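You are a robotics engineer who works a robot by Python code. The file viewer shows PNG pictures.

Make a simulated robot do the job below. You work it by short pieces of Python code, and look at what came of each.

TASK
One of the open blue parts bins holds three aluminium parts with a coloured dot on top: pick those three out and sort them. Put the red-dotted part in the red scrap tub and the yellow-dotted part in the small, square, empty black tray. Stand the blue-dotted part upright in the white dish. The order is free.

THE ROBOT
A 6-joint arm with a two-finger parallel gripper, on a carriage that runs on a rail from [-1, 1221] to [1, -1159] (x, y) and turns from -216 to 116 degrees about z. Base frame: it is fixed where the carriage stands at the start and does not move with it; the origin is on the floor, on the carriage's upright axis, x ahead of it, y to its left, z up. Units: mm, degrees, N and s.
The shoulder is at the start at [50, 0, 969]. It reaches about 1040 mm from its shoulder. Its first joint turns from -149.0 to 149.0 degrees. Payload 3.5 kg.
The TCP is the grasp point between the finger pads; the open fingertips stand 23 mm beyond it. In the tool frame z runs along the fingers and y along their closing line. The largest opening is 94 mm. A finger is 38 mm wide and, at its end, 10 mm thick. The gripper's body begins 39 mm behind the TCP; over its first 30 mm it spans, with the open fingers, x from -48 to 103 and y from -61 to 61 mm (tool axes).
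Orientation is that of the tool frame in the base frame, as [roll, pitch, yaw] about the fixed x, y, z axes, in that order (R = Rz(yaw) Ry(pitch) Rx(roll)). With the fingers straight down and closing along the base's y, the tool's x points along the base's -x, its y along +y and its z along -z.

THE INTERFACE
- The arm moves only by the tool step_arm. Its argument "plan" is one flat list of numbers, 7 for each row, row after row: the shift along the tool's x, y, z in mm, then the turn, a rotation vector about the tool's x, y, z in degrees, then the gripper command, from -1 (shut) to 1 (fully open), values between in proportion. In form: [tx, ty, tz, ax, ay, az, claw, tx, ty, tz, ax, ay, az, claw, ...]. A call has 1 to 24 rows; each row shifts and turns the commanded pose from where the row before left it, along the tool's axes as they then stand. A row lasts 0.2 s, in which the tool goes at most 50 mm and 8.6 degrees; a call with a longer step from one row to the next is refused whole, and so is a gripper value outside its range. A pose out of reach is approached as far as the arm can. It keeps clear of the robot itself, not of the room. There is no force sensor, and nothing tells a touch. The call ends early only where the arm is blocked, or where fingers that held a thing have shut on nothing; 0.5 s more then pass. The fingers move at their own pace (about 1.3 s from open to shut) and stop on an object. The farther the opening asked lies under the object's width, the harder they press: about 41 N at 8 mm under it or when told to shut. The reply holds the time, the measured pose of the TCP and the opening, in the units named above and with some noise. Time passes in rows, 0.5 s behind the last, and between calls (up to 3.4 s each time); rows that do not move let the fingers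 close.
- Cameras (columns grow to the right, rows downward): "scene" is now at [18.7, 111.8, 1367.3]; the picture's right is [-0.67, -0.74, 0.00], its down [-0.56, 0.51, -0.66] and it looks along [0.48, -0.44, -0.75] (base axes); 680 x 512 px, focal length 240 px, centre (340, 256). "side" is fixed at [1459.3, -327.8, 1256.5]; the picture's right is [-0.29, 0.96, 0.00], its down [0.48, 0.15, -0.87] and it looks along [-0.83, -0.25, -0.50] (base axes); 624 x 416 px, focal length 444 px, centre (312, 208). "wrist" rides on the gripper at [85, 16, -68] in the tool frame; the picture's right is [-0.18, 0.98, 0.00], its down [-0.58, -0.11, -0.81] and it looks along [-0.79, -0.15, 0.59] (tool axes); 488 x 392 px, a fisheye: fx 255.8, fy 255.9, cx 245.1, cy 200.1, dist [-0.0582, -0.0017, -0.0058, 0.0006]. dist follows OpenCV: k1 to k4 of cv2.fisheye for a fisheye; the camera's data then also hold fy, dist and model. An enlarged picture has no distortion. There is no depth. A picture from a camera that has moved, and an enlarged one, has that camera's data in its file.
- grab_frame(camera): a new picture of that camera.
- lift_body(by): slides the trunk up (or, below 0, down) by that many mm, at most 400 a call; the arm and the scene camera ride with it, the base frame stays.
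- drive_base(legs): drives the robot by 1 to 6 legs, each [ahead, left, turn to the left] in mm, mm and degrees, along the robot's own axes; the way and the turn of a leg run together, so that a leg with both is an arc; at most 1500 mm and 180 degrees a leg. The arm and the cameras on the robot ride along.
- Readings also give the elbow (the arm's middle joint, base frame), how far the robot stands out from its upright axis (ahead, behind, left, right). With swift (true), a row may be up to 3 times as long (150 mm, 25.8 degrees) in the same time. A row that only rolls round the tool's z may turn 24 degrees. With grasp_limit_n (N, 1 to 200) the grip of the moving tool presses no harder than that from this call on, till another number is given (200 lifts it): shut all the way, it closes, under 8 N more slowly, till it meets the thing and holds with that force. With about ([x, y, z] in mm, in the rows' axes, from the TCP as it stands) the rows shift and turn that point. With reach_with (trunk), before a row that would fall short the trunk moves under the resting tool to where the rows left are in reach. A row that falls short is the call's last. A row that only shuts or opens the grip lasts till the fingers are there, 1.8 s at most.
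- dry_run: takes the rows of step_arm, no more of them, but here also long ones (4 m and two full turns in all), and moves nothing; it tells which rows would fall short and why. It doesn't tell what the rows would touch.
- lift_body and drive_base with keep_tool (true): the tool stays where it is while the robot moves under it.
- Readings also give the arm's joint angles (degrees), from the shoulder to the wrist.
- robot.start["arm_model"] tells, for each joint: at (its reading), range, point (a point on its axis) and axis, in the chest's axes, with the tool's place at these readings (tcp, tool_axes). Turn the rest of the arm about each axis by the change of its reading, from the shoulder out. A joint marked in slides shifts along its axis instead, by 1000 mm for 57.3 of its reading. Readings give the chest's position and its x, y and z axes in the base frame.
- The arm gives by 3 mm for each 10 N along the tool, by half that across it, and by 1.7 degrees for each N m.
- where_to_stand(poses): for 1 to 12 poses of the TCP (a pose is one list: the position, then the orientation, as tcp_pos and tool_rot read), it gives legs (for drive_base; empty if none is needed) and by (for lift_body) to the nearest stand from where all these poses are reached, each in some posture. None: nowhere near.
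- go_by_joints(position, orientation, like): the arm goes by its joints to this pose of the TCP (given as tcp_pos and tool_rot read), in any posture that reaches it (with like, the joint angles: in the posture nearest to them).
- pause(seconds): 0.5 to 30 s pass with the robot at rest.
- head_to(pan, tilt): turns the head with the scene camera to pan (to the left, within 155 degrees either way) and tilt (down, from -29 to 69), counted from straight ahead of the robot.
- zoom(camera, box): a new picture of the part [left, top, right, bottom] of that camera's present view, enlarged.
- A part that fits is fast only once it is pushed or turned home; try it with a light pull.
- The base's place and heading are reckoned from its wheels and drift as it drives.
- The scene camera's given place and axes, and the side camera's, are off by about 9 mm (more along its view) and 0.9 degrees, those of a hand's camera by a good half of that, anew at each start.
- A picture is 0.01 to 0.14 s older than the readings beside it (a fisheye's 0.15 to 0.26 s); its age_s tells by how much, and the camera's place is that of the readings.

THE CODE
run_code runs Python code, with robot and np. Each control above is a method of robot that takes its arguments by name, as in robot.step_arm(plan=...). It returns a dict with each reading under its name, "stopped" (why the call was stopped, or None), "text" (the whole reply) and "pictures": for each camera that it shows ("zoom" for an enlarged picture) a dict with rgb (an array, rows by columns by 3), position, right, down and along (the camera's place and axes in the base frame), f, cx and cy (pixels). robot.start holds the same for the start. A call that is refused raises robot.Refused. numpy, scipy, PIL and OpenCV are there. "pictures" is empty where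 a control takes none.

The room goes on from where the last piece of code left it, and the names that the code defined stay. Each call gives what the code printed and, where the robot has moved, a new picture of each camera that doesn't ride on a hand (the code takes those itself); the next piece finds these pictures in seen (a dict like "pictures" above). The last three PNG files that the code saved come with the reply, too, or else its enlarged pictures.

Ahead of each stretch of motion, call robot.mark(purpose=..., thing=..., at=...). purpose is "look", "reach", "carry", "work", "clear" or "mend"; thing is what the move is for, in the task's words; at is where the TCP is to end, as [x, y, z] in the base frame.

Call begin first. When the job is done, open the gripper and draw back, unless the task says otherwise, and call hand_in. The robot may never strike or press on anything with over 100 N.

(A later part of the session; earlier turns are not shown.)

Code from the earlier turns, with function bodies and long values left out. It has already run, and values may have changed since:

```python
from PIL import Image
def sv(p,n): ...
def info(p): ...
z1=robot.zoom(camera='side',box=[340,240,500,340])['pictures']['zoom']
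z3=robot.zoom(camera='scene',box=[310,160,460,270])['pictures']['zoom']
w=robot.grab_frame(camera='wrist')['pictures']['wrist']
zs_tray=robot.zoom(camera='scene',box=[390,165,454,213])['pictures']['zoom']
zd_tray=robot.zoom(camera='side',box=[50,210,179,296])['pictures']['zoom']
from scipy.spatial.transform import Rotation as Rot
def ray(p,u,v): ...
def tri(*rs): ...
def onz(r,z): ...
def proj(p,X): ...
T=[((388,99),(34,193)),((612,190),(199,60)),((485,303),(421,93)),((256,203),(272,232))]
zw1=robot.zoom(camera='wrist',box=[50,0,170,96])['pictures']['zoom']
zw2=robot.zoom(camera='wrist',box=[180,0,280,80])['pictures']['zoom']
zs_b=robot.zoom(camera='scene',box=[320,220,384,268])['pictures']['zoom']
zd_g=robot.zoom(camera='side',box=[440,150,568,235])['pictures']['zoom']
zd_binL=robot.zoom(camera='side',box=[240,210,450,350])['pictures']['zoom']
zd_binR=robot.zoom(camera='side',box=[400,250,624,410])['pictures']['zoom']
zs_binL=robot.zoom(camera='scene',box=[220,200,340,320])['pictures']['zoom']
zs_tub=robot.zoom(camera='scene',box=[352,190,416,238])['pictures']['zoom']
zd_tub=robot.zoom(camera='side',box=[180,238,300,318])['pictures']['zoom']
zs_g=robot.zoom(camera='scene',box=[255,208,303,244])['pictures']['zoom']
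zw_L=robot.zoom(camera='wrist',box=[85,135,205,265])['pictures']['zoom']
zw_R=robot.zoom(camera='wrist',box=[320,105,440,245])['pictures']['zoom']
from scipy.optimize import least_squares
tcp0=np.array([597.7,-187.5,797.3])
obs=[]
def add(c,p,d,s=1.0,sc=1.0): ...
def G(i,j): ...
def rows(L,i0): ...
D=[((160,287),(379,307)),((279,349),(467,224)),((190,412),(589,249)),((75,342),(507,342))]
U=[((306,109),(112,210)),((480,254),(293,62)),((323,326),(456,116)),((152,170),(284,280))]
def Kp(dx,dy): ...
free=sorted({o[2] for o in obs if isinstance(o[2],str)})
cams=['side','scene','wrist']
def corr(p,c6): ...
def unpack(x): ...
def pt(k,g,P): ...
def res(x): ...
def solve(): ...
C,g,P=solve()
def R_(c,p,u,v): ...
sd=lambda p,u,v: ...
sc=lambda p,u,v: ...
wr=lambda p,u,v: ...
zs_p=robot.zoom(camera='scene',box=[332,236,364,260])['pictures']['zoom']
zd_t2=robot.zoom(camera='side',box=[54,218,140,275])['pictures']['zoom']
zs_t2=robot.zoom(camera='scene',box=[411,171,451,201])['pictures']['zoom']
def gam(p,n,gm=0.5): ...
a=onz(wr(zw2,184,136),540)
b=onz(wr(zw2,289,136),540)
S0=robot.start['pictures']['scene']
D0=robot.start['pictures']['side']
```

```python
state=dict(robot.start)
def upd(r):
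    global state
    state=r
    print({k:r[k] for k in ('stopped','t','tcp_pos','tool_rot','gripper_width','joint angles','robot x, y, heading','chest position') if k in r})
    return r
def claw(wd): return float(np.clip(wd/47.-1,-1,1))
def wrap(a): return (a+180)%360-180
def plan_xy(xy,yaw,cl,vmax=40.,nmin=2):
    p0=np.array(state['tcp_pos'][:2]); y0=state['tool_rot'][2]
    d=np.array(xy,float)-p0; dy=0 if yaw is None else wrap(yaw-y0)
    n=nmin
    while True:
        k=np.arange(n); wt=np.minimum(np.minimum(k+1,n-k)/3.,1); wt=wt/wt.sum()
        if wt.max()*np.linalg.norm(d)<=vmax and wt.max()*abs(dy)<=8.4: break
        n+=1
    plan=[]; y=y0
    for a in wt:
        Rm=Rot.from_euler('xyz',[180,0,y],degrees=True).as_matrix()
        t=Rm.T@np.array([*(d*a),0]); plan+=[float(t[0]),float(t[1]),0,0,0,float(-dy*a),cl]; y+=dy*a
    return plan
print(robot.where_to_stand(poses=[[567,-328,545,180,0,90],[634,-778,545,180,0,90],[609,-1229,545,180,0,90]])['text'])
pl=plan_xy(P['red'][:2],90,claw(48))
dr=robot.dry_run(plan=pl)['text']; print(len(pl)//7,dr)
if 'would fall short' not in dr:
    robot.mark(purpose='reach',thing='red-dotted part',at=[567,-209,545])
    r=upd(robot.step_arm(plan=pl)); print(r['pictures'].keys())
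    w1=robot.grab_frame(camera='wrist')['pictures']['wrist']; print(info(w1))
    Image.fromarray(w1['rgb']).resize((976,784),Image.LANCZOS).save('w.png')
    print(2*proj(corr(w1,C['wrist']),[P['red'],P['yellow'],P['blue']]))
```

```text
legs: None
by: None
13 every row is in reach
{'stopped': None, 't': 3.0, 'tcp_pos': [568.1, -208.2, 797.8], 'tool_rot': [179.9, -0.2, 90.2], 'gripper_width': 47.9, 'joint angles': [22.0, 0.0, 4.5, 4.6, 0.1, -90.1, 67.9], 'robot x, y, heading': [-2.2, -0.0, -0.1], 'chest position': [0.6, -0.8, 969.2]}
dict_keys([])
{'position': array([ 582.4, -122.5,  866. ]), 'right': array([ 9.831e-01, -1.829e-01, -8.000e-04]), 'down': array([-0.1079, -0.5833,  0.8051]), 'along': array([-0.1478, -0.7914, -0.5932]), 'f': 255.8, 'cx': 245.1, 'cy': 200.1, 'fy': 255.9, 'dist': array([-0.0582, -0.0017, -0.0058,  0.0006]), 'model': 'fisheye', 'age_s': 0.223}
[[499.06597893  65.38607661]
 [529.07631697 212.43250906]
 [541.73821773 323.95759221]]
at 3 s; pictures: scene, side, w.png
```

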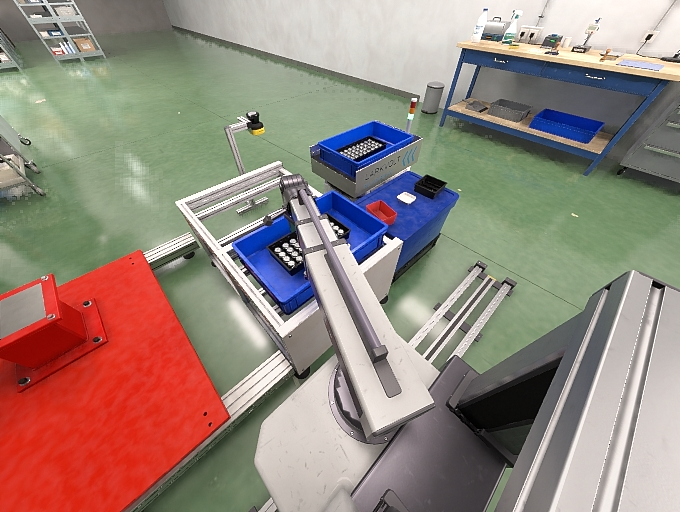

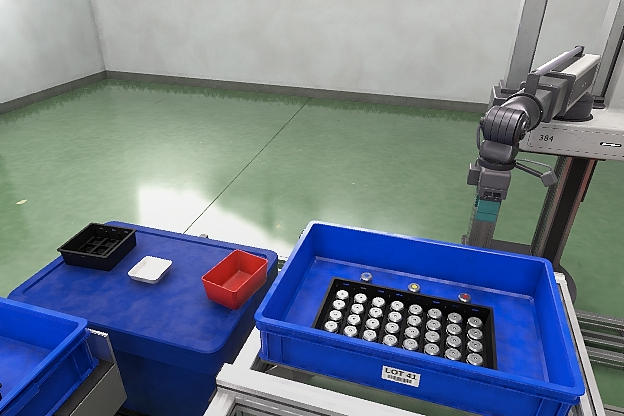

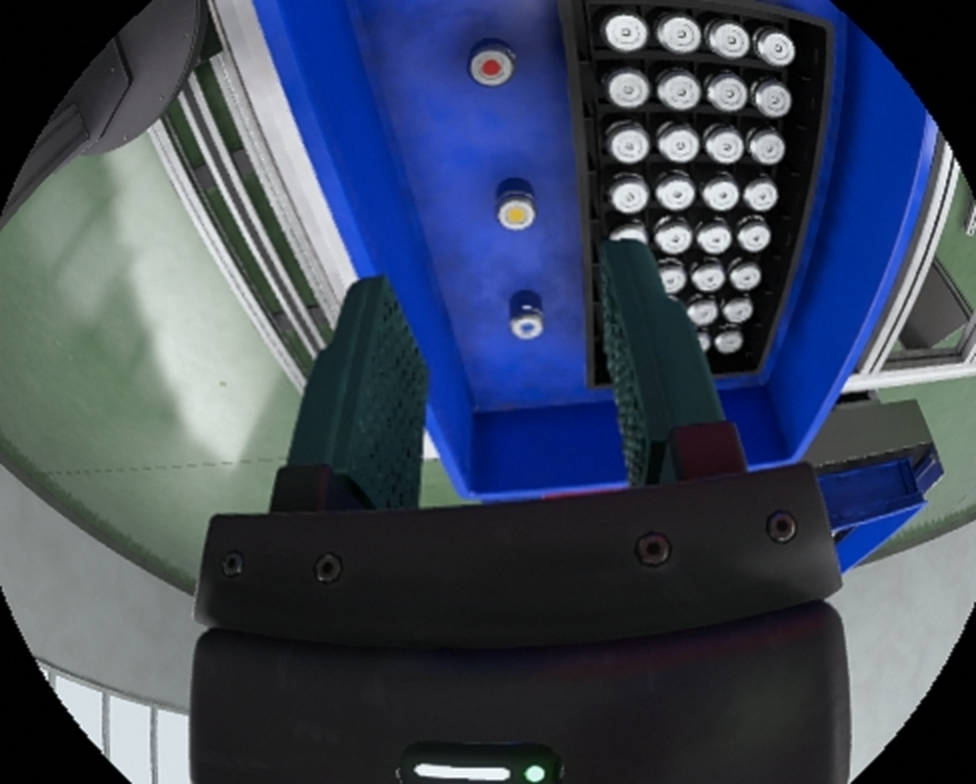

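```python
add('wrist',w1,{'red':(491.5,67.5),'yellow':(516,214),'blue':(527,327),
 G(7,0):(625,32),G(7,1):(680,34),G(7,2):(731,40),G(7,3):(777,48),
 G(6,0):(628,90),G(6,1):(681,91),G(6,2):(729,94),G(6,3):(774,99),
 G(5,0):(629,145),G(5,1):(680,145),G(5,2):(726,145),G(5,3):(768,147),
 G(4,0):(629,197),G(4,1):(677,194),G(4,2):(722,194),G(4,3):(762,195),
 G(3,1):(674,238),G(3,2):(715,238),G(3,3):(754,236),G(2,2):(709,277),G(2,3):(746,276),G(1,2):(703,312),G(1,3):(738,310),G(0,3):(729,341)},0.8,2.0)
C,g,P=solve()
za=robot.zoom(camera='wrist',box=[215,5,335,125])['pictures']['zoom']; sv(za,'z1.png'); print(info(za))
zb=robot.zoom(camera='wrist',box=[160,95,350,255])['pictures']['zoom']; gam(zb,'z2.png',0.7); print(info(zb))
zc=robot.zoom(camera='side',box=[440,150,568,235])['pictures']['zoom']; sv(zc,'z3.png'); print(info(zc))
```

```text
rms 1.00250241990495
side [ 6.28  0.77 14.78 -0.    0.24 -0.41]
scene [-1.78 -2.4  -5.62 -0.4   0.71  0.31]
wrist [-5.76  0.22 -2.71  0.54  0.07  0.17]
grid [ 6.4659e+02 -4.8617e+02  5.4763e+02 -1.0000e-02  4.2620e+01  3.6330e+01]
blue [ 557.1 -446.3  543.8] [1.3 2.3 2.4]
dish0 [  677.1 -1072.8   490.3] [4.3 8.1 3.4]
dish1 [  593.6 -1073.8   490.2] [4.1 8.2 3.4]
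dish2 [ 594.1 -990.1  490.2] [4.  7.5 3.4]
dish3 [ 678.2 -990.4  490.2] [4.1 7.4 3.4]
red [ 561.6 -207.8  543. ] [0.5 0.7 2.5]
tray0 [  679.1 -1297.6   522.3] [ 5.1 10.3  3.2]
tray1 [  530.1 -1309.4   522.3] [ 4.9 10.5  3.2]
tray2 [  518.8 -1152.9   522.3] [4.4 8.9 3.2]
tray3 [  668.2 -1142.4   522.2] [4.5 8.7 3.2]
tub0 [ 686.7 -839.6  538.5] [3.5 5.9 2.7]
tub1 [ 547.  -810.9  538.4] [3.2 5.7 2.7]
tub2 [ 565.6 -710.4  538.4] [2.8 4.8 2.7]
tub3 [ 707.4 -739.2  538.4] [3.2 5.  2.7]
yellow [ 562.2 -327.2  543.3] [1.  1.4 2.5]
side [3 1] [-0.8 -2.2]
wrist [1 2] [-2.1 -2.1]
wrist [3 3] [-2.2 -1.4]
wrist [ 579. -234.  774.] [2.1 0.1]
wrist [ 617. -234.  774.] [2.  0.5]
wrist [ 579. -140.  774.] [-1.5  1.8]
wrist [ 617. -140.  774.] [-1.4  1. ]
side [ 617. -234.  774.] [-0.2  1.2]
side [ 617. -140.  774.] [-1.4  0.9]
scene [ 579. -140.  774.] [-1.  -2.5]
wrist red [-0.6  3.3]
wrist yellow [3.  2.7]
wrist blue [4.6 1.3]
wrist [7 0] [-2.3  1.8]
wrist [7 1] [-2.5  0.9]
wrist [7 2] [-2.8 -0.6]
wrist [7 3] [-2.8 -1.8]
wrist [4 0] [ 2.4 -0.2]
wrist [3 1] [2.  0.6]
wrist [3 2] [ 2.2 -0.8]
wrist [2 2] [ 2.8 -0.4]
wrist [2 3] [ 2.5 -1.2]
wrist [1 2] [ 3.2 -0.2]
wrist [1 3] [ 3.  -0.7]
wrist [0 3] [ 4.2 -0.7]
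{'position': array([ 582.4, -122.5,  866. ]), 'right': array([ 9.831e-01, -1.829e-01, -8.000e-04]), 'down': array([-0.1079, -0.5833,  0.8051]), 'along': array([-0.1478, -0.7914, -0.5932]), 'f': 611.0, 'cx': 136.5, 'cy': 674.7, 'age_s': 0.223}
{'position': array([ 582.4, -122.5,  866. ]), 'right': array([ 9.831e-01, -1.829e-01, -8.000e-04]), 'down': array([-0.1079, -0.5833,  0.8051]), 'along': array([-0.1478, -0.7914, -0.5932]), 'f': 573.3, 'cx': 214.9, 'cy': 313.2, 'age_s': 0.223}
{'position': array([1459.3, -327.8, 1256.5]), 'right': array([-0.2916,  0.9565,  0.    ]), 'down': array([ 0.4768,  0.1454, -0.8669]), 'along': array([-0.8292, -0.2528, -0.4984]), 'f': 2163.4, 'cx': -624.0, 'cy': 283.6, 'age_s': 0.08}
at 3 s; pictures: z1.png, z2.png, z3.png
```

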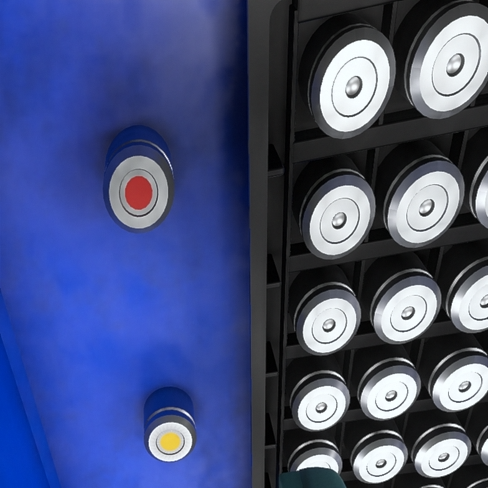

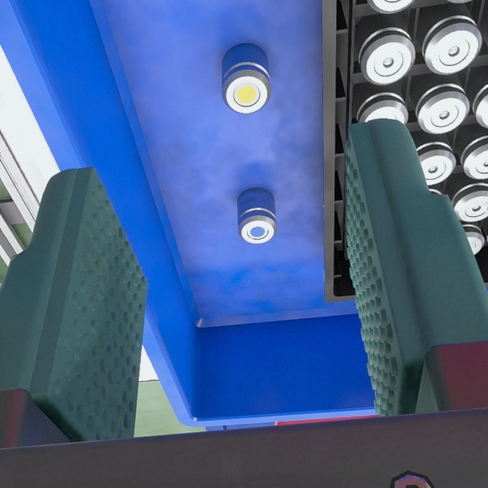

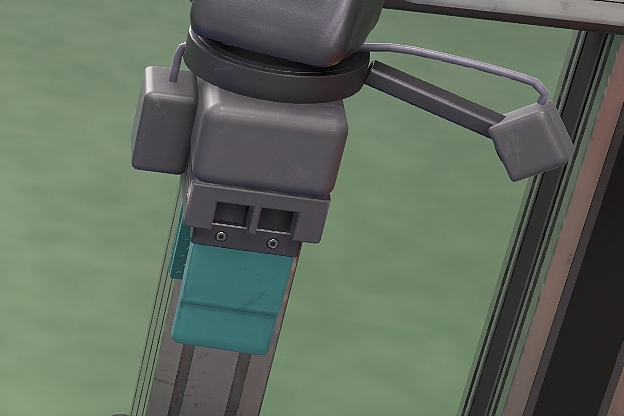

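```python
# general fit with a pose error for each arm pose
shots={0:dict(tcp=np.array(robot.start['tcp_pos']),rot=robot.start['tool_rot']),1:dict(tcp=np.array(state['tcp_pos']),rot=state['tool_rot'])}
O=[]
for c,p,k,u,v,s in obs:
    sh=1 if p is w1 else 0
    if not isinstance(k,str) and k[0]=='k':
        d=np.array(k[1:])-tcp0; k=('t',-d[0],d[1],23)
    O.append((c,p,sh,k,u,v,s))
def add2(c,p,sh,d,s=1.0,sc_=1.0):
    for k,(u,v) in d.items(): O.append((c,p,sh,k,u/sc_,v/sc_,s))
add2('wrist',za,1,{'red':(138,193),'yellow':(170,441),G(7,0):(352,87),G(7,1):(455,65),G(6,0):(339,220),G(6,1):(427,208),G(5,0):(329,325),G(5,1):(408,312),G(4,0):(321,408),G(4,1):(390,396),G(4,2):(465,384),G(3,1):(379,464),G(3,2):(443,457)},1.2)
add2('wrist',zb,1,{'yellow':(246.5,94),'blue':(257,232),G(4,0):(387,63),G(4,1):(454,51),G(3,1):(443,115)},1.2)
add2('wrist',zb,1,{('t',19,-24,23):(94,166),('t',-19,-24,23):(148,283),('t',19,24,23):(349,123)},5)
add2('side',zc,1,{('t',-19,34,23):(169,344),('t',19,34,23):(269,357)},2.5)
def shot_T(sh,e):
    Rt=Rot.from_euler('xyz',shots[sh]['rot'],degrees=True).as_matrix(); t=shots[sh]['tcp']
    piv=t+[0,0,172]; dR=Rot.from_rotvec(np.radians(e[3:])).as_matrix()
    return Rt,t,piv,dR
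def camfix(c,p,sh,C,E):
    q=corr(p,C[c])
    if c=='wrist' and sh in E:
        Rt,t,piv,dR=shot_T(sh,E[sh]); q['position']=piv+dR@(q['position']-piv)+E[sh][:3]
        for a in('right','down','along'): q[a]=dR@q[a]
    return q
groups=[['red','yellow','blue'],['tray%d'%i for i in range(4)],['dish%d'%i for i in range(4)],['tub%d'%i for i in range(4)]]
def solve2(show=True):
    free=sorted({o[3] for o in O if isinstance(o[3],str)}); shs=sorted(shots)
    n0=24+6*len(shs)
    def unp(x):
        return {c:x[6*i:6*i+6] for i,c in enumerate(cams)},x[18:24],{s:x[24+6*i:30+6*i] for i,s in enumerate(shs)},{n:x[n0+3*i:n0+3*i+3] for i,n in enumerate(free)}
    def rs(x):
        C,g,E,P=unp(x); r=[]; cache={}
        for c,p,sh,k,u,v,s in O:
            if id(p) not in cache: cache[id(p)]=camfix(c,p,sh,C,E)
            if not isinstance(k,str) and k[0]=='t':
                Rt,t,piv,dR=shot_T(sh,E[sh]); X=piv+dR@(t+Rt@np.array(k[1:],float)-piv)+E[sh][:3]
            else: X=pt(k,g,P)
            r+=list((proj(cache[id(p)],X)[0]-[u,v])/s)
        for c in cams: r+=list(C[c]/((0.55 if c=='wrist' else 1)*np.array([5,5,8,.52,.52,.52])))
        for s in shs: r+=list(E[s]/np.array(shots[s].get('sd',[1,1,1,.3,.3,.6])))
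        for grp in groups:
            zz=np.array([P[n][2] for n in grp]); r+=list((zz-zz.mean())/0.5)
        return np.array(r)
    x0=np.zeros(n0+3*len(free)); x0[18:24]=[650,-487,547,0,42.7,36.3]
    for i,n in enumerate(free): x0[n0+3*i:n0+3*i+3]=tri(*[ray(o[1],o[4],o[5]) for o in O if o[3]==n])[0]
    S=least_squares(rs,x0,loss='soft_l1',x_scale='jac',max_nfev=40); C,g,E,P=unp(S.x)
    sdv=np.sqrt(np.diag(np.linalg.inv(S.jac.T@S.jac)))
    print('rms',np.sqrt(np.mean(S.fun**2)))
    for c in cams: print(c,C[c].round(2))
    for s in shs: print('shot',s,E[s].round(2))
    print('grid',g.round(2))
    for i,n in enumerate(free): print(n,P[n].round(1),sdv[n0+3*i:n0+3*i+3].round(1))
    for i,o in enumerate(O):
        if np.abs(S.fun[2*i:2*i+2]).max()>2 or (not isinstance(o[3],str) and o[3][0]=='t'): print(o[0],o[2],o[3],S.fun[2*i:2*i+2].round(1))
    return C,g,E,P
C,g,E,P=solve2()
```

```text
rms 0.723128154123471
side [ 3.27 -0.17  7.07 -0.09  0.25 -0.41]
scene [-0.42 -1.26 -5.25 -0.13  0.5   0.37]
wrist [-4.48 -1.09  0.72 -0.02 -0.06  0.08]
shot 0 [-0.04  0.46  0.69 -0.04 -0.26 -0.34]
shot 1 [ 0.13 -0.61 -0.78  0.01 -0.65  1.78]
grid [ 6.5214e+02 -4.8732e+02  5.4914e+02  2.0000e-02  4.2740e+01  3.6430e+01]
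blue [ 562.5 -447.1  545.2] [2.3 2.3 2.1]
dish0 [  683.7 -1074.6   492.2] [5.2 6.8 3. ]
dish1 [  600.1 -1075.4   492.2] [5.1 6.9 3. ]
dish2 [ 600.5 -991.6  492.2] [4.9 6.4 3.1]
dish3 [ 684.8 -992.1  492.2] [4.9 6.3 3. ]
red [ 567.5 -208.3  544.9] [1.8 1.3 2.1]
tray0 [  685.9 -1299.6   524.3] [6.  8.5 3. ]
tray1 [  536.6 -1311.1   524.3] [6.  8.7 3. ]
tray2 [  525.1 -1154.4   524.3] [5.4 7.5 3. ]
tray3 [  674.8 -1144.3   524.2] [5.4 7.3 3. ]
tub0 [ 692.9 -841.4  540.1] [4.2 5.  2.5]
tub1 [ 552.8 -812.4  540.1] [4.  4.9 2.5]
tub2 [ 571.3 -711.8  540.1] [3.7 4.2 2.5]
tub3 [ 713.5 -740.7  540.1] [3.8 4.3 2.5]
yellow [ 567.8 -327.3  544.8] [2.  1.7 2.1]
side 0 ('g', 3, 1) [-0.8 -2.2]
wrist 0 ('t', np.float64(19.0), np.float64(-47.0), 23) [-1.5 -0.6]
wrist 0 ('t', np.float64(-19.0), np.float64(-47.0), 23) [-0.2  0.5]
wrist 0 ('t', np.float64(19.0), np.float64(47.0), 23) [-0.8  0.6]
wrist 0 ('t', np.float64(-19.0), np.float64(47.0), 23) [-1.1  0.8]
side 0 ('t', np.float64(-19.0), np.float64(-47.0), 23) [-0.  -0.2]
side 0 ('t', np.float64(-19.0), np.float64(47.0), 23) [-1.9 -0.1]
scene 0 ('t', np.float64(19.0), np.float64(47.0), 23) [ 0.1 -0.5]
wrist 1 ('g', 7, 1) [-2.1  1.6]
wrist 1 ('g', 6, 1) [-0.3 -2.6]
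wrist 1 ('g', 4, 0) [ 0.7 -2.1]
wrist 1 ('g', 4, 2) [-2.2  0.5]
wrist 1 ('t', 19, -24, 23) [ 2.8 -0.6]
wrist 1 ('t', -19, -24, 23) [2.3 0.2]
wrist 1 ('t', 19, 24, 23) [2.  0.1]
side 1 ('t', -19, 34, 23) [2.1 0.9]
side 1 ('t', 19, 34, 23) [0.  0.8]
at 3 s; pictures: none, as the robot has not moved
```

```python
r=upd(robot.lift_body(by=-195))
shots[2]=dict(tcp=np.array(state['tcp_pos']),rot=state['tool_rot'])
w2=robot.grab_frame(camera='wrist')['pictures']['wrist']; print(info(w2))
Image.fromarray(w2['rgb']).resize((976,784),Image.LANCZOS).save('w.png')
za2=robot.zoom(camera='wrist',box=[160,60,350,230])['pictures']['zoom']; gam(za2,'z1.png',0.7); print(info(za2))
zc2=robot.zoom(camera='side',box=[410,240,530,320])['pictures']['zoom']; sv(zc2,'z3.png'); print(info(zc2))
```

```text
{'stopped': None, 't': 5.5, 'tcp_pos': [567.9, -208.5, 601.7], 'tool_rot': [180.0, -0.1, 90.2], 'gripper_width': 47.9, 'joint angles': [22.0, 0.0, 4.5, 4.6, 0.0, -90.0, 67.8], 'robot x, y, heading': [-2.2, -0.0, -0.1], 'chest position': [-0.2, 0.3, 773.1]}
{'position': array([ 583.3, -122.3,  670.5]), 'right': array([ 9.837e-01, -1.801e-01,  2.000e-04]), 'down': array([-0.1068, -0.5824,  0.806 ]), 'along': array([-0.145 , -0.7927, -0.592 ]), 'f': 255.8, 'cx': 245.1, 'cy': 200.1, 'fy': 255.9, 'dist': array([-0.0582, -0.0017, -0.0058,  0.0006]), 'model': 'fisheye', 'age_s': 0.238}
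{'position': array([ 583.3, -122.3,  670.5]), 'right': array([ 9.837e-01, -1.801e-01,  2.000e-04]), 'down': array([-0.1068, -0.5824,  0.806 ]), 'along': array([-0.145 , -0.7927, -0.592 ]), 'f': 535.4, 'cx': 214.5, 'cy': 392.5, 'age_s': 0.238}
{'position': array([1459.3, -327.8, 1256.5]), 'right': array([-0.2916,  0.9565,  0.    ]), 'down': array([ 0.4768,  0.1454, -0.8669]), 'along': array([-0.8292, -0.2528, -0.4984]), 'f': 2307.7, 'cx': -509.6, 'cy': -166.4, 'age_s': 0.095}
at 5 s; pictures: scene, side, w.png, z1.png, z3.png
```

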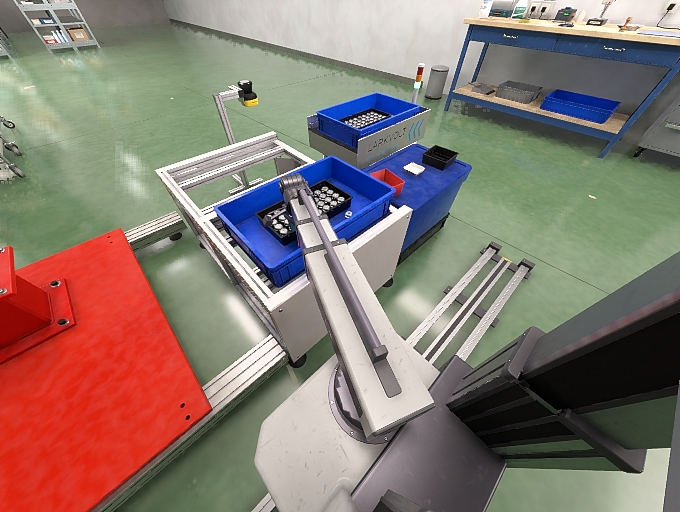

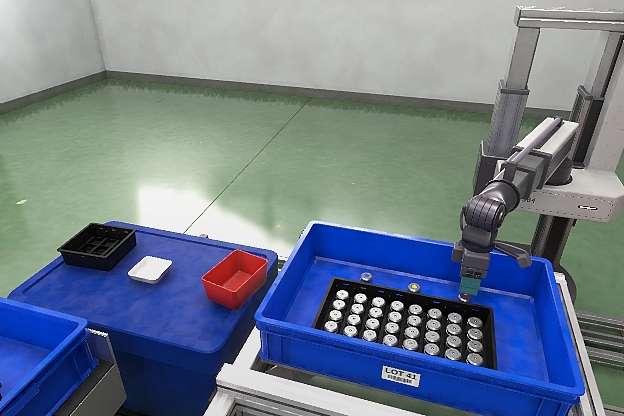

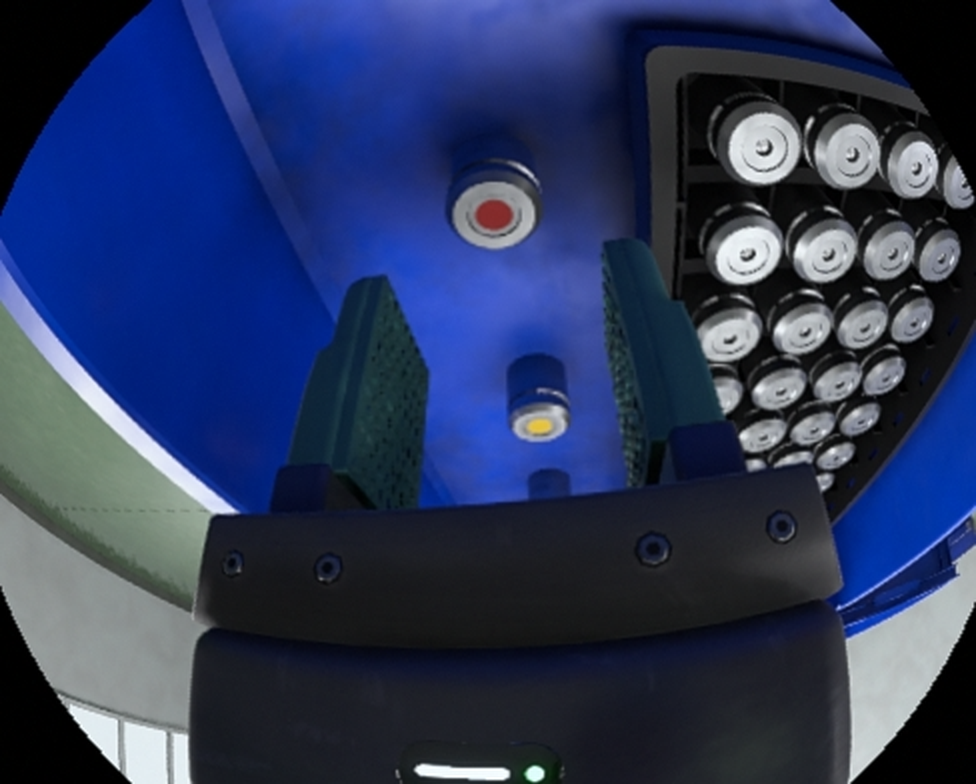

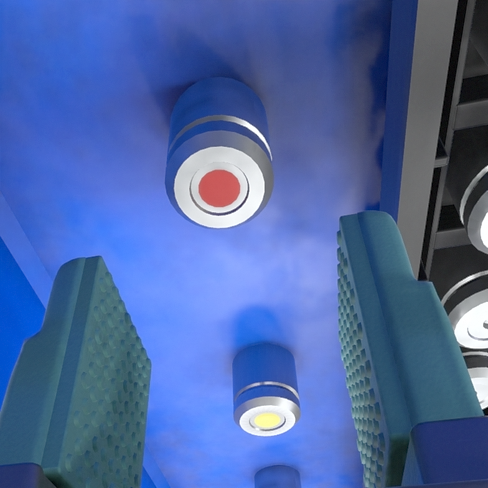

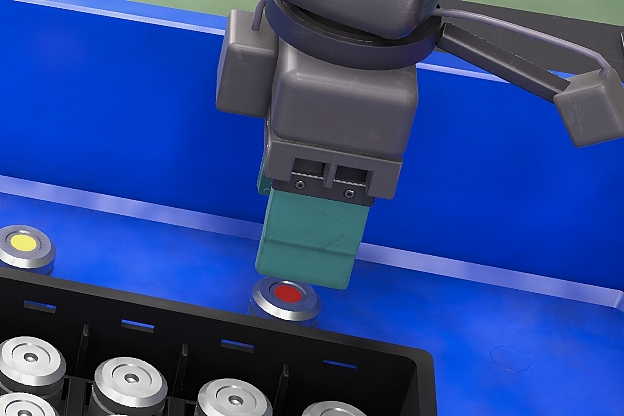

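```python
add2('wrist',w2,2,{'red':(493,214),'yellow':(539,426),G(7,0):(764,148),G(7,1):(852,155),G(7,2):(918,169),G(6,0):(748,255),G(6,1):(829,255),G(6,2):(893,256),G(6,3):(943,260),G(5,0):(730,339),G(5,1):(806,333),G(5,2):(867,327),G(5,3):(916,322),G(4,1):(783,390),G(4,2):(842,382),G(4,3):(889,375)},1.0,2.0)
add2('wrist',za2,2,{'red':(219.5,188),'yellow':(267,420.5)},1.2)
add2('side',zc2,2,{('t',-19,34,23):(253,273),('t',19,34,23):(347,290),'red':(288,294),'yellow':(23,243)},2.0)
for s in shots: shots[s]['sd']=[1,1,1,.4,.4,1.5]
C,g,E,P=solve2()
def true_tcp(sh):
    Rt,t,piv,dR=shot_T(sh,E[sh]); return piv+dR@(t-piv)+E[sh][:3]
print(true_tcp(2),P['red']-true_tcp(2))
q=camfix('wrist',za2,2,C,E)
for h in (30,33,35,37,40):
    print(h,proj(q,P['red']+[3,14.7,-h]).round(0),proj(q,P['yellow']+[1,15,-h]).round(0))
```

```text
rms 0.8007968932869712
side [ 2.89 -0.16  3.64 -0.1   0.19 -0.4 ]
scene [  0.19  -0.78 -10.6   -0.22   0.57   0.34]
wrist [-4.56 -0.67  0.   -0.04 -0.1   0.17]
shot 0 [-0.33  0.61 -0.17 -0.01 -0.04 -0.31]
shot 1 [-0.19 -0.61 -1.94  0.09 -0.47  1.82]
shot 2 [ 0.76 -0.1   4.89 -0.47 -0.25 -0.36]
grid [ 650.85 -488.85  546.53    0.     42.99   36.61]
blue [ 560.7 -448.7  542.4] [1.9 2.1 2. ]
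dish0 [  682.5 -1080.3   488.9] [4.9 6.4 3. ]
dish1 [  598.4 -1081.2   488.9] [4.8 6.4 3. ]
dish2 [ 598.8 -996.8  488.8] [4.7 6.  3. ]
dish3 [ 683.6 -997.2  488.8] [4.6 5.9 3. ]
red [ 566.1 -208.   541.8] [1.4 1.2 2. ]
tray0 [  684.7 -1306.9   521.2] [5.7 8.  2.9]
tray1 [  534.6 -1318.6   521.2] [5.8 8.1 2.9]
tray2 [  523.  -1160.8   521.1] [5.2 7.  2.9]
tray3 [  673.6 -1150.5   521.1] [5.1 6.9 2.9]
tub0 [ 691.8 -845.3  537.3] [3.9 4.7 2.4]
tub1 [ 550.9 -816.2  537.3] [3.8 4.6 2.4]
tub2 [ 569.5 -714.9  537.3] [3.4 4.  2.4]
tub3 [ 712.5 -744.   537.3] [3.5 4.1 2.4]
yellow [ 566.1 -328.1  541.9] [1.6 1.5 2. ]
side 0 ('g', 3, 1) [-0.8 -2.2]
wrist 0 ('t', np.float64(19.0), np.float64(-47.0), 23) [-0.9 -0.9]
wrist 0 ('t', np.float64(-19.0), np.float64(-47.0), 23) [0.2 0. ]
wrist 0 ('t', np.float64(19.0), np.float64(47.0), 23) [-1.1  0.2]
wrist 0 ('t', np.float64(-19.0), np.float64(47.0), 23) [-1.2  0.3]
side 0 ('t', np.float64(-19.0), np.float64(-47.0), 23) [ 0.4 -0.2]
side 0 ('t', np.float64(-19.0), np.float64(47.0), 23) [-2.  -0.3]
scene 0 ('t', np.float64(19.0), np.float64(47.0), 23) [ 0.2 -0.9]
wrist 1 ('g', 7, 1) [-2.4  1.8]
wrist 1 ('g', 6, 1) [-0.4 -2.5]
wrist 1 ('g', 4, 0) [ 0.7 -2.1]
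wrist 1 ('g', 4, 2) [-2.3  0.6]
wrist 1 ('g', 4, 0) [ 1.5 -2. ]
wrist 1 ('t', 19, -24, 23) [ 3.1 -0.8]
wrist 1 ('t', -19, -24, 23) [ 2.5 -0.2]
wrist 1 ('t', 19, 24, 23) [ 2.  -0.2]
side 1 ('t', -19, 34, 23) [2.4 1.2]
side 1 ('t', 19, 34, 23) [0.2 1. ]
side 2 ('t', -19, 34, 23) [-0.  -4.2]
side 2 ('t', 19, 34, 23) [-1.9 -3.7]
[ 569.38932013 -210.02613676  606.59803058] [ -3.29191037   2.04514683 -64.83417429]
30 [[218.  80.]] [[261. 349.]]
33 [[218.  75.]] [[261. 344.]]
35 [[218.  72.]] [[261. 341.]]
37 [[218.  69.]] [[260. 337.]]
40 [[218.  65.]] [[260. 333.]]
at 5 s; pictures: none, as the robot has not moved
```

```python
def dot(p,col,near,rad=25):
    im=p['rgb'].astype(float); R,Gc,B=im[...,0],im[...,1],im[...,2]
    m={'red':(R>1.8*Gc)&(R>1.8*B)&(R>70),'yellow':(R>1.6*B)&(Gc>1.4*B)&(R>90)}[col]
    yy,xx=np.nonzero(m); k=np.hypot(xx-near[0],yy-near[1])<rad
    return xx[k].mean()+.5,yy[k].mean()+.5,k.sum()
print(dot(w2,'red',(246,107)))
r=robot.grab_frame(camera='wrist'); w2b=r['pictures']['wrist']; print(r.get('t'),info(w2b)); print(dot(w2b,'red',(246,107)))
if abs(dot(w2b,'red',(246,107))[1]-dot(w2,'red',(246,107))[1])<0.5:
    upd(robot.pause(seconds=0.5))
    w2b=robot.grab_frame(camera='wrist')['pictures']['wrist']; print(info(w2b)); print(dot(w2b,'red',(246,107)))
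Image.fromarray(w2b['rgb']).resize((976,784),Image.LANCZOS).save('w.png')
za3=robot.zoom(camera='wrist',box=[160,60,350,230])['pictures']['zoom']; gam(za3,'z1.png',0.7); print(info(za3))
zc3=robot.zoom(camera='side',box=[410,240,530,320])['pictures']['zoom']; sv(zc3,'z3.png')
```

```text
(np.float64(247.0215053763441), np.float64(107.53763440860214), np.int64(186))
None {'position': array([ 583.3, -122.3,  670.5]), 'right': array([ 9.837e-01, -1.801e-01,  2.000e-04]), 'down': array([-0.1068, -0.5824,  0.806 ]), 'along': array([-0.145 , -0.7927, -0.592 ]), 'f': 255.8, 'cx': 245.1, 'cy': 200.1, 'fy': 255.9, 'dist': array([-0.0582, -0.0017, -0.0058,  0.0006]), 'model': 'fisheye', 'age_s': 0.238}
(np.float64(247.0), np.float64(107.5), np.int64(186))
{'stopped': None, 't': 6.0, 'tcp_pos': [568.5, -208.5, 603.0], 'tool_rot': [180.0, -0.1, 90.2], 'gripper_width': 47.9, 'joint angles': [22.0, 0.0, 4.5, 4.6, 0.0, -90.0, 67.8], 'robot x, y, heading': [-2.2, -0.0, -0.1], 'chest position': [0.3, -0.7, 775.0]}
{'position': array([ 583. , -123. ,  669.6]), 'right': array([ 9.835e-01, -1.810e-01, -8.000e-04]), 'down': array([-0.1065, -0.5823,  0.806 ]), 'along': array([-0.1463, -0.7926, -0.5919]), 'f': 255.8, 'cx': 245.1, 'cy': 200.1, 'fy': 255.9, 'dist': array([-0.0582, -0.0017, -0.0058,  0.0006]), 'model': 'fisheye', 'age_s': 0.217}
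(np.float64(247.10621761658032), np.float64(114.43782383419689), np.int64(193))
{'position': array([ 583. , -123. ,  669.6]), 'right': array([ 9.835e-01, -1.810e-01, -8.000e-04]), 'down': array([-0.1065, -0.5823,  0.806 ]), 'along': array([-0.1463, -0.7926, -0.5919]), 'f': 535.4, 'cx': 214.5, 'cy': 392.5, 'age_s': 0.217}
at 6 s; pictures: scene, side, w.png, z1.png, z3.png
```

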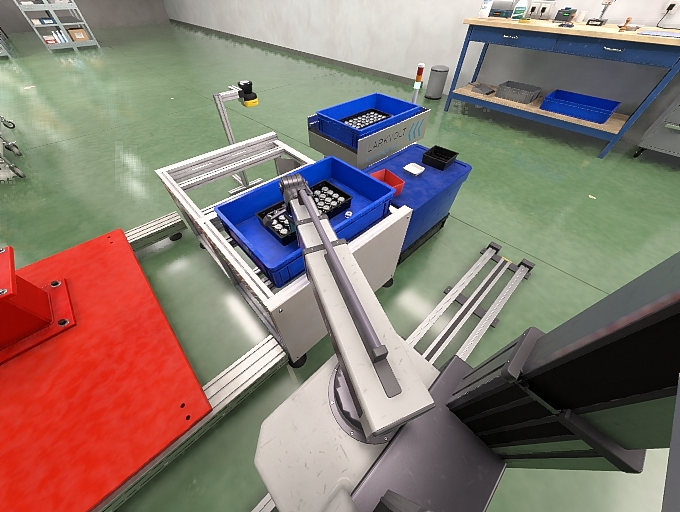

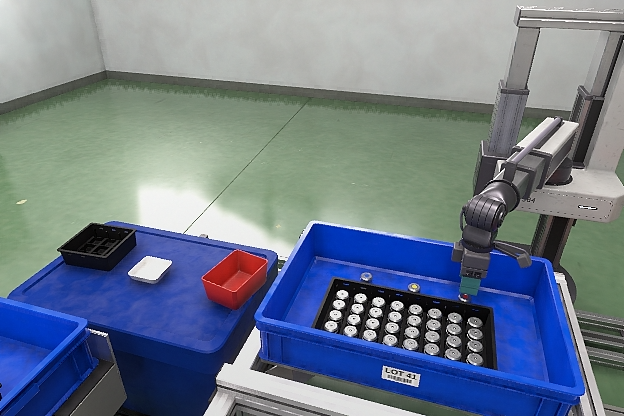

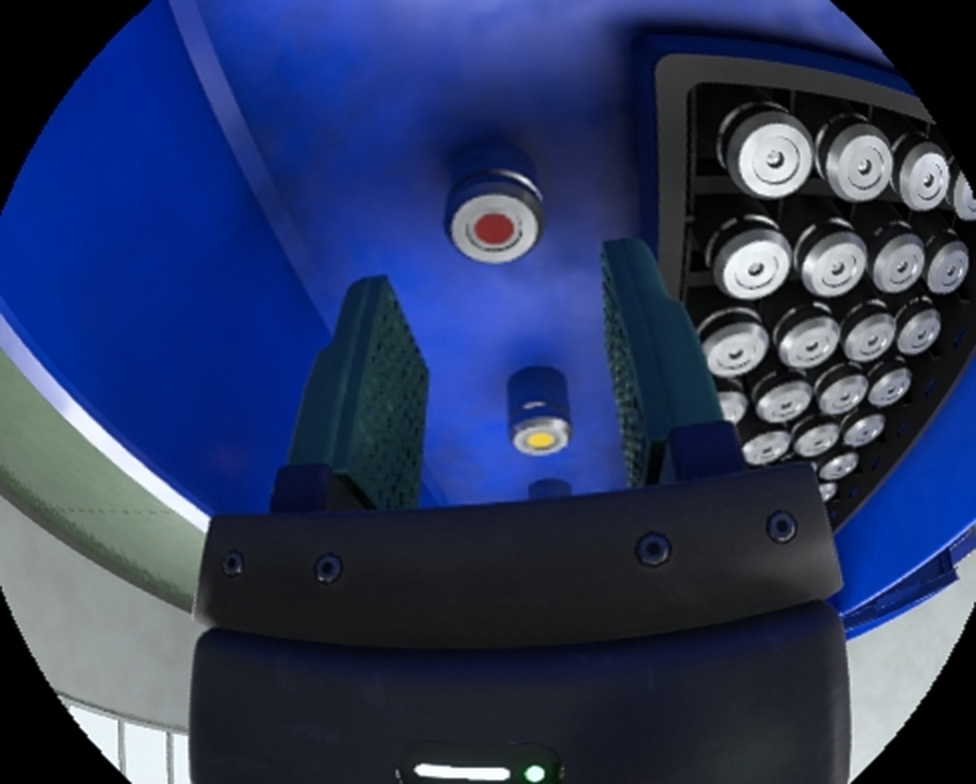

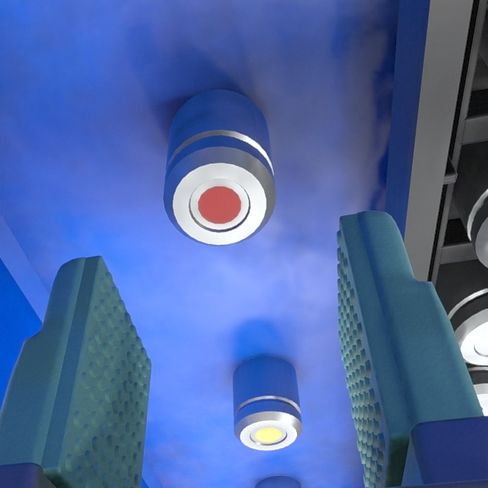

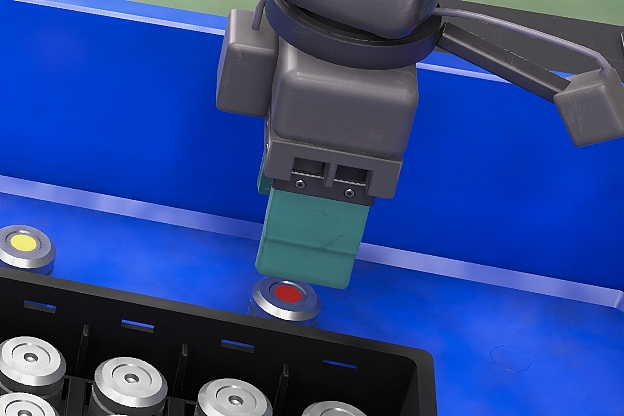

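```python
shots[3]=dict(tcp=np.array([568.2,-208.4,602.3]),rot=state['tool_rot'],sd=[.6,.6,.6,.12,.12,.12])
shots[0]['sd']=[.6,.6,.6,.12,.12,.12]; shots[1]['sd']=[1.5,1.5,.6,.12,.12,3]; shots[2]['sd']=[.6,.6,10,.12,.12,.12]
O=[(o[0],o[1],3 if o[1] is zc2 else o[2],*o[3:]) for o in O]
add2('wrist',w2b,3,{'red':(494,228.5),'yellow':(540,440),G(7,0):(775,159),G(7,1):(864,167),G(7,2):(929,181),G(6,0):(756,269),G(6,1):(838,269),G(6,2):(904,268),G(6,3):(953,272),G(5,0):(736,354),G(5,1):(813,346),G(5,2):(874,340),G(5,3):(923,333),G(4,1):(788,404),G(4,2):(847,395),G(4,3):(895,387)},1.0,2.0)
add2('wrist',za3,3,{'red':(220,205),'yellow':(268,435)},1.2)
C,g,E,P=solve2()
print(true_tcp(3),P['red']-true_tcp(3))
q=camfix('wrist',za3,3,C,E)
for h in (30,33,35,37,40):
    print(h,proj(q,P['red']+[3,14.7,-h]).round(0),proj(q,P['yellow']+[1,15,-h]).round(0))
```

```text
rms 0.7140058475316259
side [ 4.25  1.04  3.63 -0.03  0.15 -0.48]
scene [  1.49  -1.2  -10.89  -0.26   0.49   0.26]
wrist [-3.4  -0.87  0.08  0.01 -0.31  0.24]
shot 0 [-0.32  0.6   0.21 -0.    0.02  0.  ]
shot 1 [ 0.58 -0.03 -0.56  0.08 -0.19  2.13]
shot 2 [ 0.01 -0.49  7.12 -0.1   0.01 -0.02]
shot 3 [ 0.25 -0.08  0.18 -0.04 -0.03 -0.01]
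grid [ 6.5058e+02 -4.8793e+02  5.4681e+02  9.0000e-02  4.2970e+01  3.6630e+01]
blue [ 560.4 -447.9  543. ] [1.3 1.4 1. ]
dish0 [  683.2 -1078.6   489.3] [4.2 4.7 2.2]
dish1 [  599.2 -1079.7   489.2] [4.1 4.7 2.2]
dish2 [ 599.4 -995.4  489.2] [4.  4.5 2.2]
dish3 [ 684.1 -995.6  489.2] [3.9 4.3 2.2]
red [ 565.2 -207.5  542.5] [0.7 0.7 1. ]
tray0 [  685.9 -1304.9   521.5] [4.9 5.8 2.2]
tray1 [  535.8 -1316.9   521.5] [4.9 5.9 2.2]
tray2 [  523.9 -1159.4   521.5] [4.4 5.1 2.2]
tray3 [  674.5 -1148.8   521.5] [4.3 5.  2.2]
tub0 [ 692.1 -844.   537.6] [3.3 3.4 1.6]
tub1 [ 551.3 -815.2  537.6] [3.2 3.4 1.6]
tub2 [ 569.7 -714.   537.6] [2.9 2.9 1.6]
tub3 [ 712.7 -742.7  537.6] [2.9 3.  1.6]
yellow [ 565.4 -327.5  542.5] [0.9 1.  1. ]
side 0 ('g', 3, 1) [-0.8 -2.2]
wrist 0 ('t', np.float64(19.0), np.float64(-47.0), 23) [-1.9 -0.4]
wrist 0 ('t', np.float64(-19.0), np.float64(-47.0), 23) [-0.5  0.4]
wrist 0 ('t', np.float64(19.0), np.float64(47.0), 23) [-2.   0.4]
wrist 0 ('t', np.float64(-19.0), np.float64(47.0), 23) [-1.8  0.5]
side 0 ('t', np.float64(-19.0), np.float64(-47.0), 23) [-0.1 -0.1]
side 0 ('t', np.float64(-19.0), np.float64(47.0), 23) [-2.5 -0.4]
scene 0 ('t', np.float64(19.0), np.float64(47.0), 23) [ 0.5 -1.3]
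wrist 1 ('g', 7, 1) [-2.4  1.9]
wrist 1 ('g', 6, 1) [-0.4 -2.5]
wrist 1 ('g', 4, 0) [ 0.7 -2.3]
wrist 1 ('g', 4, 2) [-2.1  0.7]
wrist 1 ('g', 4, 0) [ 1.5 -2.2]
wrist 1 ('t', 19, -24, 23) [ 2.3 -0.5]
wrist 1 ('t', -19, -24, 23) [2.  0.1]
wrist 1 ('t', 19, 24, 23) [1.1 0.1]
side 1 ('t', -19, 34, 23) [2.6 0.7]
side 1 ('t', 19, 34, 23) [0.4 0.4]
side 3 ('t', -19, 34, 23) [0.3 0.1]
side 3 ('t', 19, 34, 23) [-1.6  0.2]
[ 568.54244369 -208.58390277  602.48479385] [ -3.37037358   1.13264416 -59.98687756]
30 [[220.  94.]] [[263. 362.]]
33 [[220.  89.]] [[263. 357.]]
35 [[220.  86.]] [[263. 354.]]
37 [[220.  83.]] [[262. 350.]]
40 [[220.  78.]] [[262. 346.]]
at 6 s; pictures: none, as the robot has not moved
```

```python
def nudge(dx,dy,cl):
    Rm=Rot.from_euler('xyz',[180,0,state['tool_rot'][2]],degrees=True).as_matrix(); t=Rm.T@np.array([dx,dy,0])
    return upd(robot.step_arm(plan=[float(t[0]),float(t[1]),0,0,0,0,cl]))
robot.mark(purpose='reach',thing='red-dotted part',at=[565,-207.5,544.5])
nudge(-3.3,1.0,claw(48))
if abs(state['tcp_pos'][0]-565)<2.2:
    upd(robot.lift_body(by=-58))
    if state['stopped'] is None:
        upd(robot.step_arm(plan=[0,0,0,0,0,0,-1],grasp_limit_n=25))
wg=robot.grab_frame(camera='wrist')['pictures']['wrist']
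Image.fromarray(wg['rgb']).resize((976,784),Image.LANCZOS).save('w.png')
```

```text
{'stopped': None, 't': 6.6, 'tcp_pos': [565.2, -208.2, 602.2], 'tool_rot': [180.0, -0.1, 90.2], 'gripper_width': 47.9, 'joint angles': [22.0, 0.0, 4.4, 4.5, 0.0, -90.0, 67.7], 'robot x, y, heading': [-2.2, -0.0, -0.1], 'chest position': [0.3, -0.7, 775.0]}
{'stopped': None, 't': 7.7, 'tcp_pos': [564.4, -207.8, 543.6], 'tool_rot': [180.0, -0.1, 90.2], 'gripper_width': 47.9, 'joint angles': [22.0, 0.0, 4.4, 4.5, 0.0, -90.0, 67.7], 'robot x, y, heading': [-2.2, -0.0, -0.1], 'chest position': [0.2, 0.7, 715.3]}
{'stopped': None, 't': 9.2, 'tcp_pos': [564.7, -208.4, 543.7], 'tool_rot': [180.0, -0.1, 90.2], 'gripper_width': 30.1, 'joint angles': [22.0, 0.0, 4.4, 4.5, 0.0, -90.0, 67.7], 'robot x, y, heading': [-2.2, -0.0, -0.1], 'chest position': [0.1, 0.2, 715.7]}
at 9 s; pictures: scene, side, w.png
```

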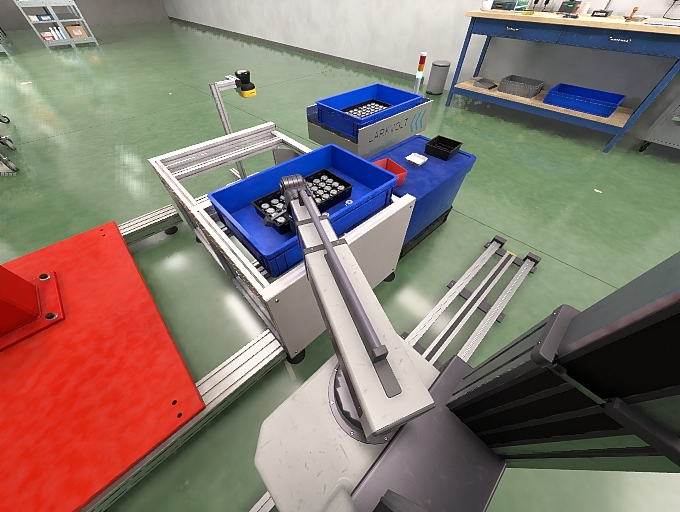

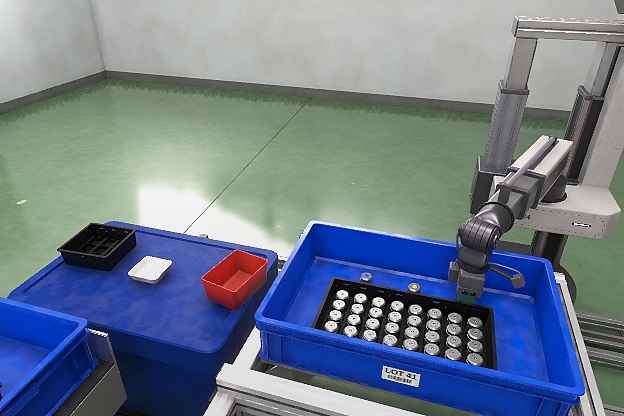

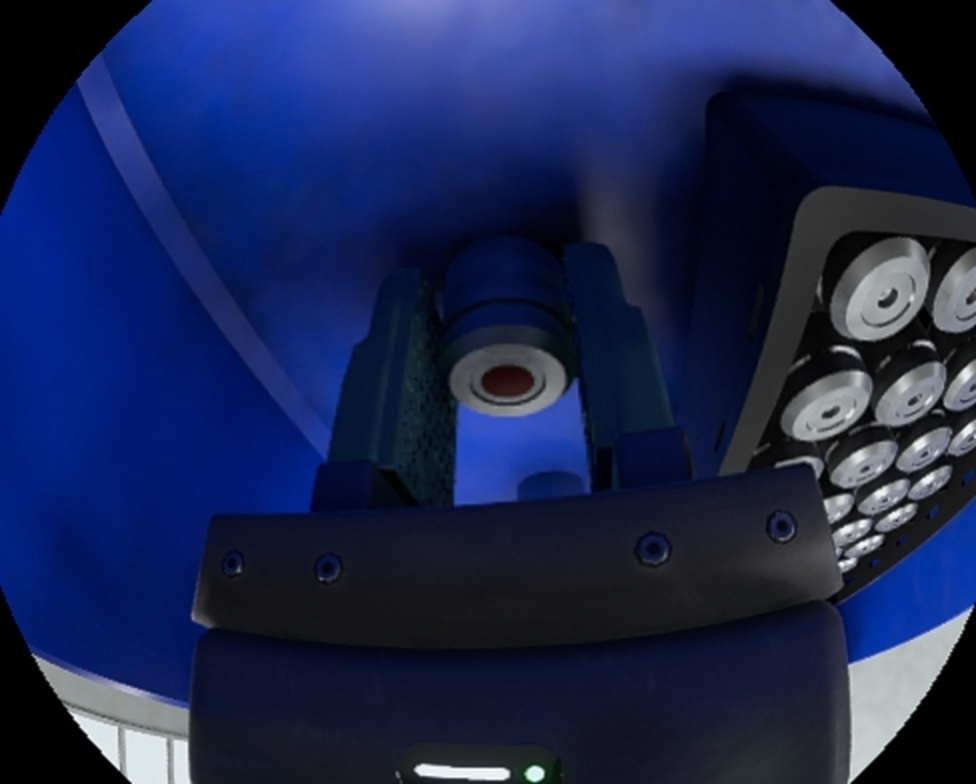

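```python
z_grasp_red=543.8
q=corr(wg,C['wrist']); print(onz(ray(q,507.5/2,381/2),542.5), dot(wg,'red',(254,190)))
def dry_to(x,y):
    Rm=Rot.from_euler('xyz',[180,0,state['tool_rot'][2]],degrees=True).as_matrix(); t=Rm.T@np.array([x-state['tcp_pos'][0],y-state['tcp_pos'][1],0])
    return robot.dry_run(plan=[float(t[0]),float(t[1]),0,0,0,0,-1])['text']
for B in (570,600,640,700):
    print(B,dry_to(605,-1232+B),'|',dry_to(565,-327+B))
```

```text
code15:6: RuntimeWarning: Mean of empty slice.
  return xx[k].mean()+.5,yy[k].mean()+.5,k.sum()
numpy/_core/_methods.py:144: RuntimeWarning: invalid value encountered in scalar divide
  ret = ret.dtype.type(ret / rcount)
[ 564.6 -208.2  542.5] (np.float64(nan), np.float64(nan), np.int64(0))
570 every row is in reach | every row is in reach
600 every row is in reach | every row is in reach
640 every row is in reach | every row is in reach
700 every row is in reach | every row is in reach
at 9 s; pictures: scene, side
```

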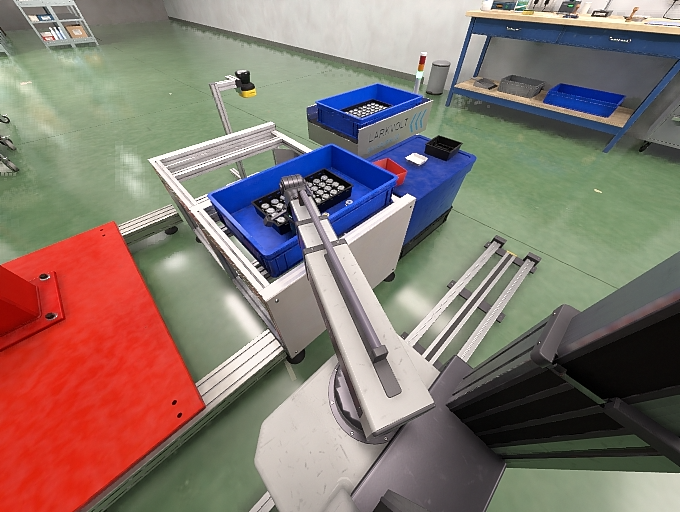

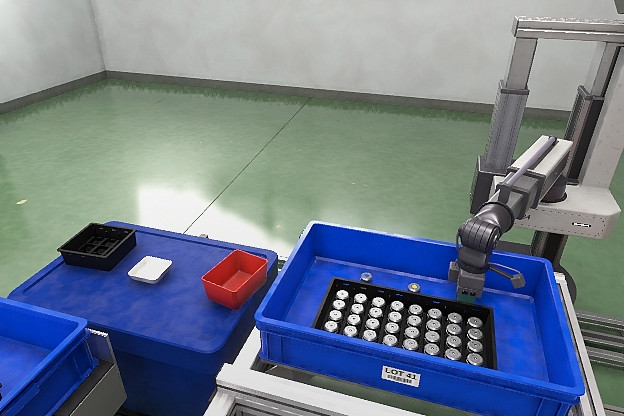

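```python
tubc=np.mean([P['tub%d'%i] for i in range(4)],0); print(tubc)
robot.mark(purpose='carry',thing='red-dotted part to the red scrap tub',at=[631,-779,506])
upd(robot.lift_body(by=150))
assert state['stopped'] is None and state['gripper_width']>25 and state['tcp_pos'][2]>685
upd(robot.drive_base(legs=[[0,-572,0]]))
assert state['stopped'] is None and state['gripper_width']>25
upd(robot.step_arm(plan=plan_xy(tubc[:2],80,-1)))
w4=robot.grab_frame(camera='wrist')['pictures']['wrist']
Image.fromarray(w4['rgb']).resize((976,784),Image.LANCZOS).save('w.png')
print(2*proj(corr(w4,C['wrist']),[P['tub%d'%i] for i in range(4)]))
```

```text
[ 631.45287026 -778.94922321  537.61984065]
{'stopped': None, 't': 11.3, 'tcp_pos': [563.7, -207.9, 695.9], 'tool_rot': [180.0, -0.1, 90.2], 'gripper_width': 30.2, 'joint angles': [22.0, 0.0, 4.4, 4.5, 0.0, -90.1, 67.7], 'robot x, y, heading': [-2.2, -0.0, -0.1], 'chest position': [-0.9, 0.2, 866.2]}
{'stopped': 'stopped in leg 1: the held thing left the tool; the commanded pose is now the measured one', 't': 13.8, 'tcp_pos': [564.1, -308.9, 694.7], 'tool_rot': [180.0, -0.1, 90.2], 'gripper_width': 0.2, 'joint angles': [22.0, 0.0, 4.4, 4.5, 0.1, -90.1, 67.8], 'robot x, y, heading': [4.2, -97.8, -0.2], 'chest position': [-0.5, -101.2, 866.0]}
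Traceback (most recent call last):
  File "code19", line 7, in <module>
    assert state['stopped'] is None and state['gripper_width']>25
           ^^^^^^^^^^^^^^^^^^^^^^^^^^^^^^^^^^^^^^^^^^^^^^^^^^^^^^
AssertionError
at 14 s; pictures: scene, side
```

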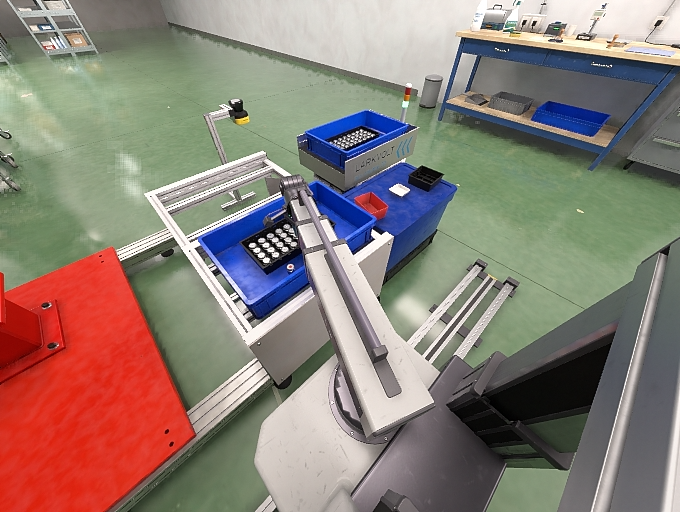

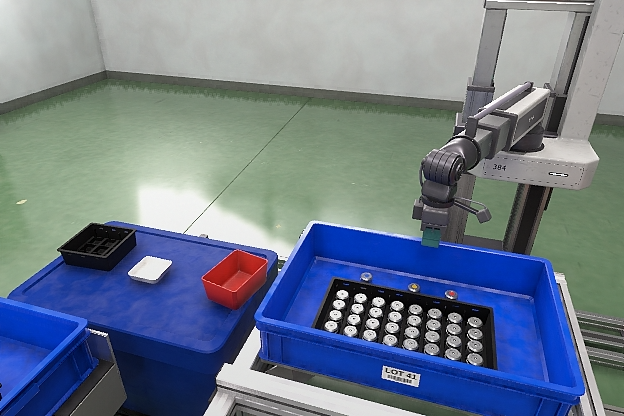

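```python
w4=robot.grab_frame(camera='wrist')['pictures']['wrist']; print(info(w4))
Image.fromarray(w4['rgb']).resize((976,784),Image.LANCZOS).save('w.png')
zd4=robot.zoom(camera='side',box=[350,255,485,345])['pictures']['zoom']; sv(zd4,'z1.png')
zs4=robot.zoom(camera='scene',box=[262,244,318,286])['pictures']['zoom']; sv(zs4,'z2.png'); print(info(zs4))
```

```text
{'position': array([ 580.3, -223.6,  762.5]), 'right': array([ 9.836e-01, -1.801e-01, -9.000e-04]), 'down': array([-0.1059, -0.5826,  0.8059]), 'along': array([-0.1457, -0.7925, -0.5922]), 'f': 255.8, 'cx': 245.1, 'cy': 200.1, 'fy': 255.9, 'dist': array([-0.0582, -0.0017, -0.0058,  0.0006]), 'model': 'fisheye', 'age_s': 0.22}
{'position': array([  18.7,   10.3, 1264.6]), 'right': array([-0.6745, -0.7382,  0.    ]), 'down': array([-0.5569,  0.5088, -0.6565]), 'along': array([ 0.4846, -0.4428, -0.7543]), 'f': 2914.1, 'cx': 947.1, 'cy': 146.7, 'age_s': 0.043}
at 14 s; pictures: w.png, z1.png, z2.png
```

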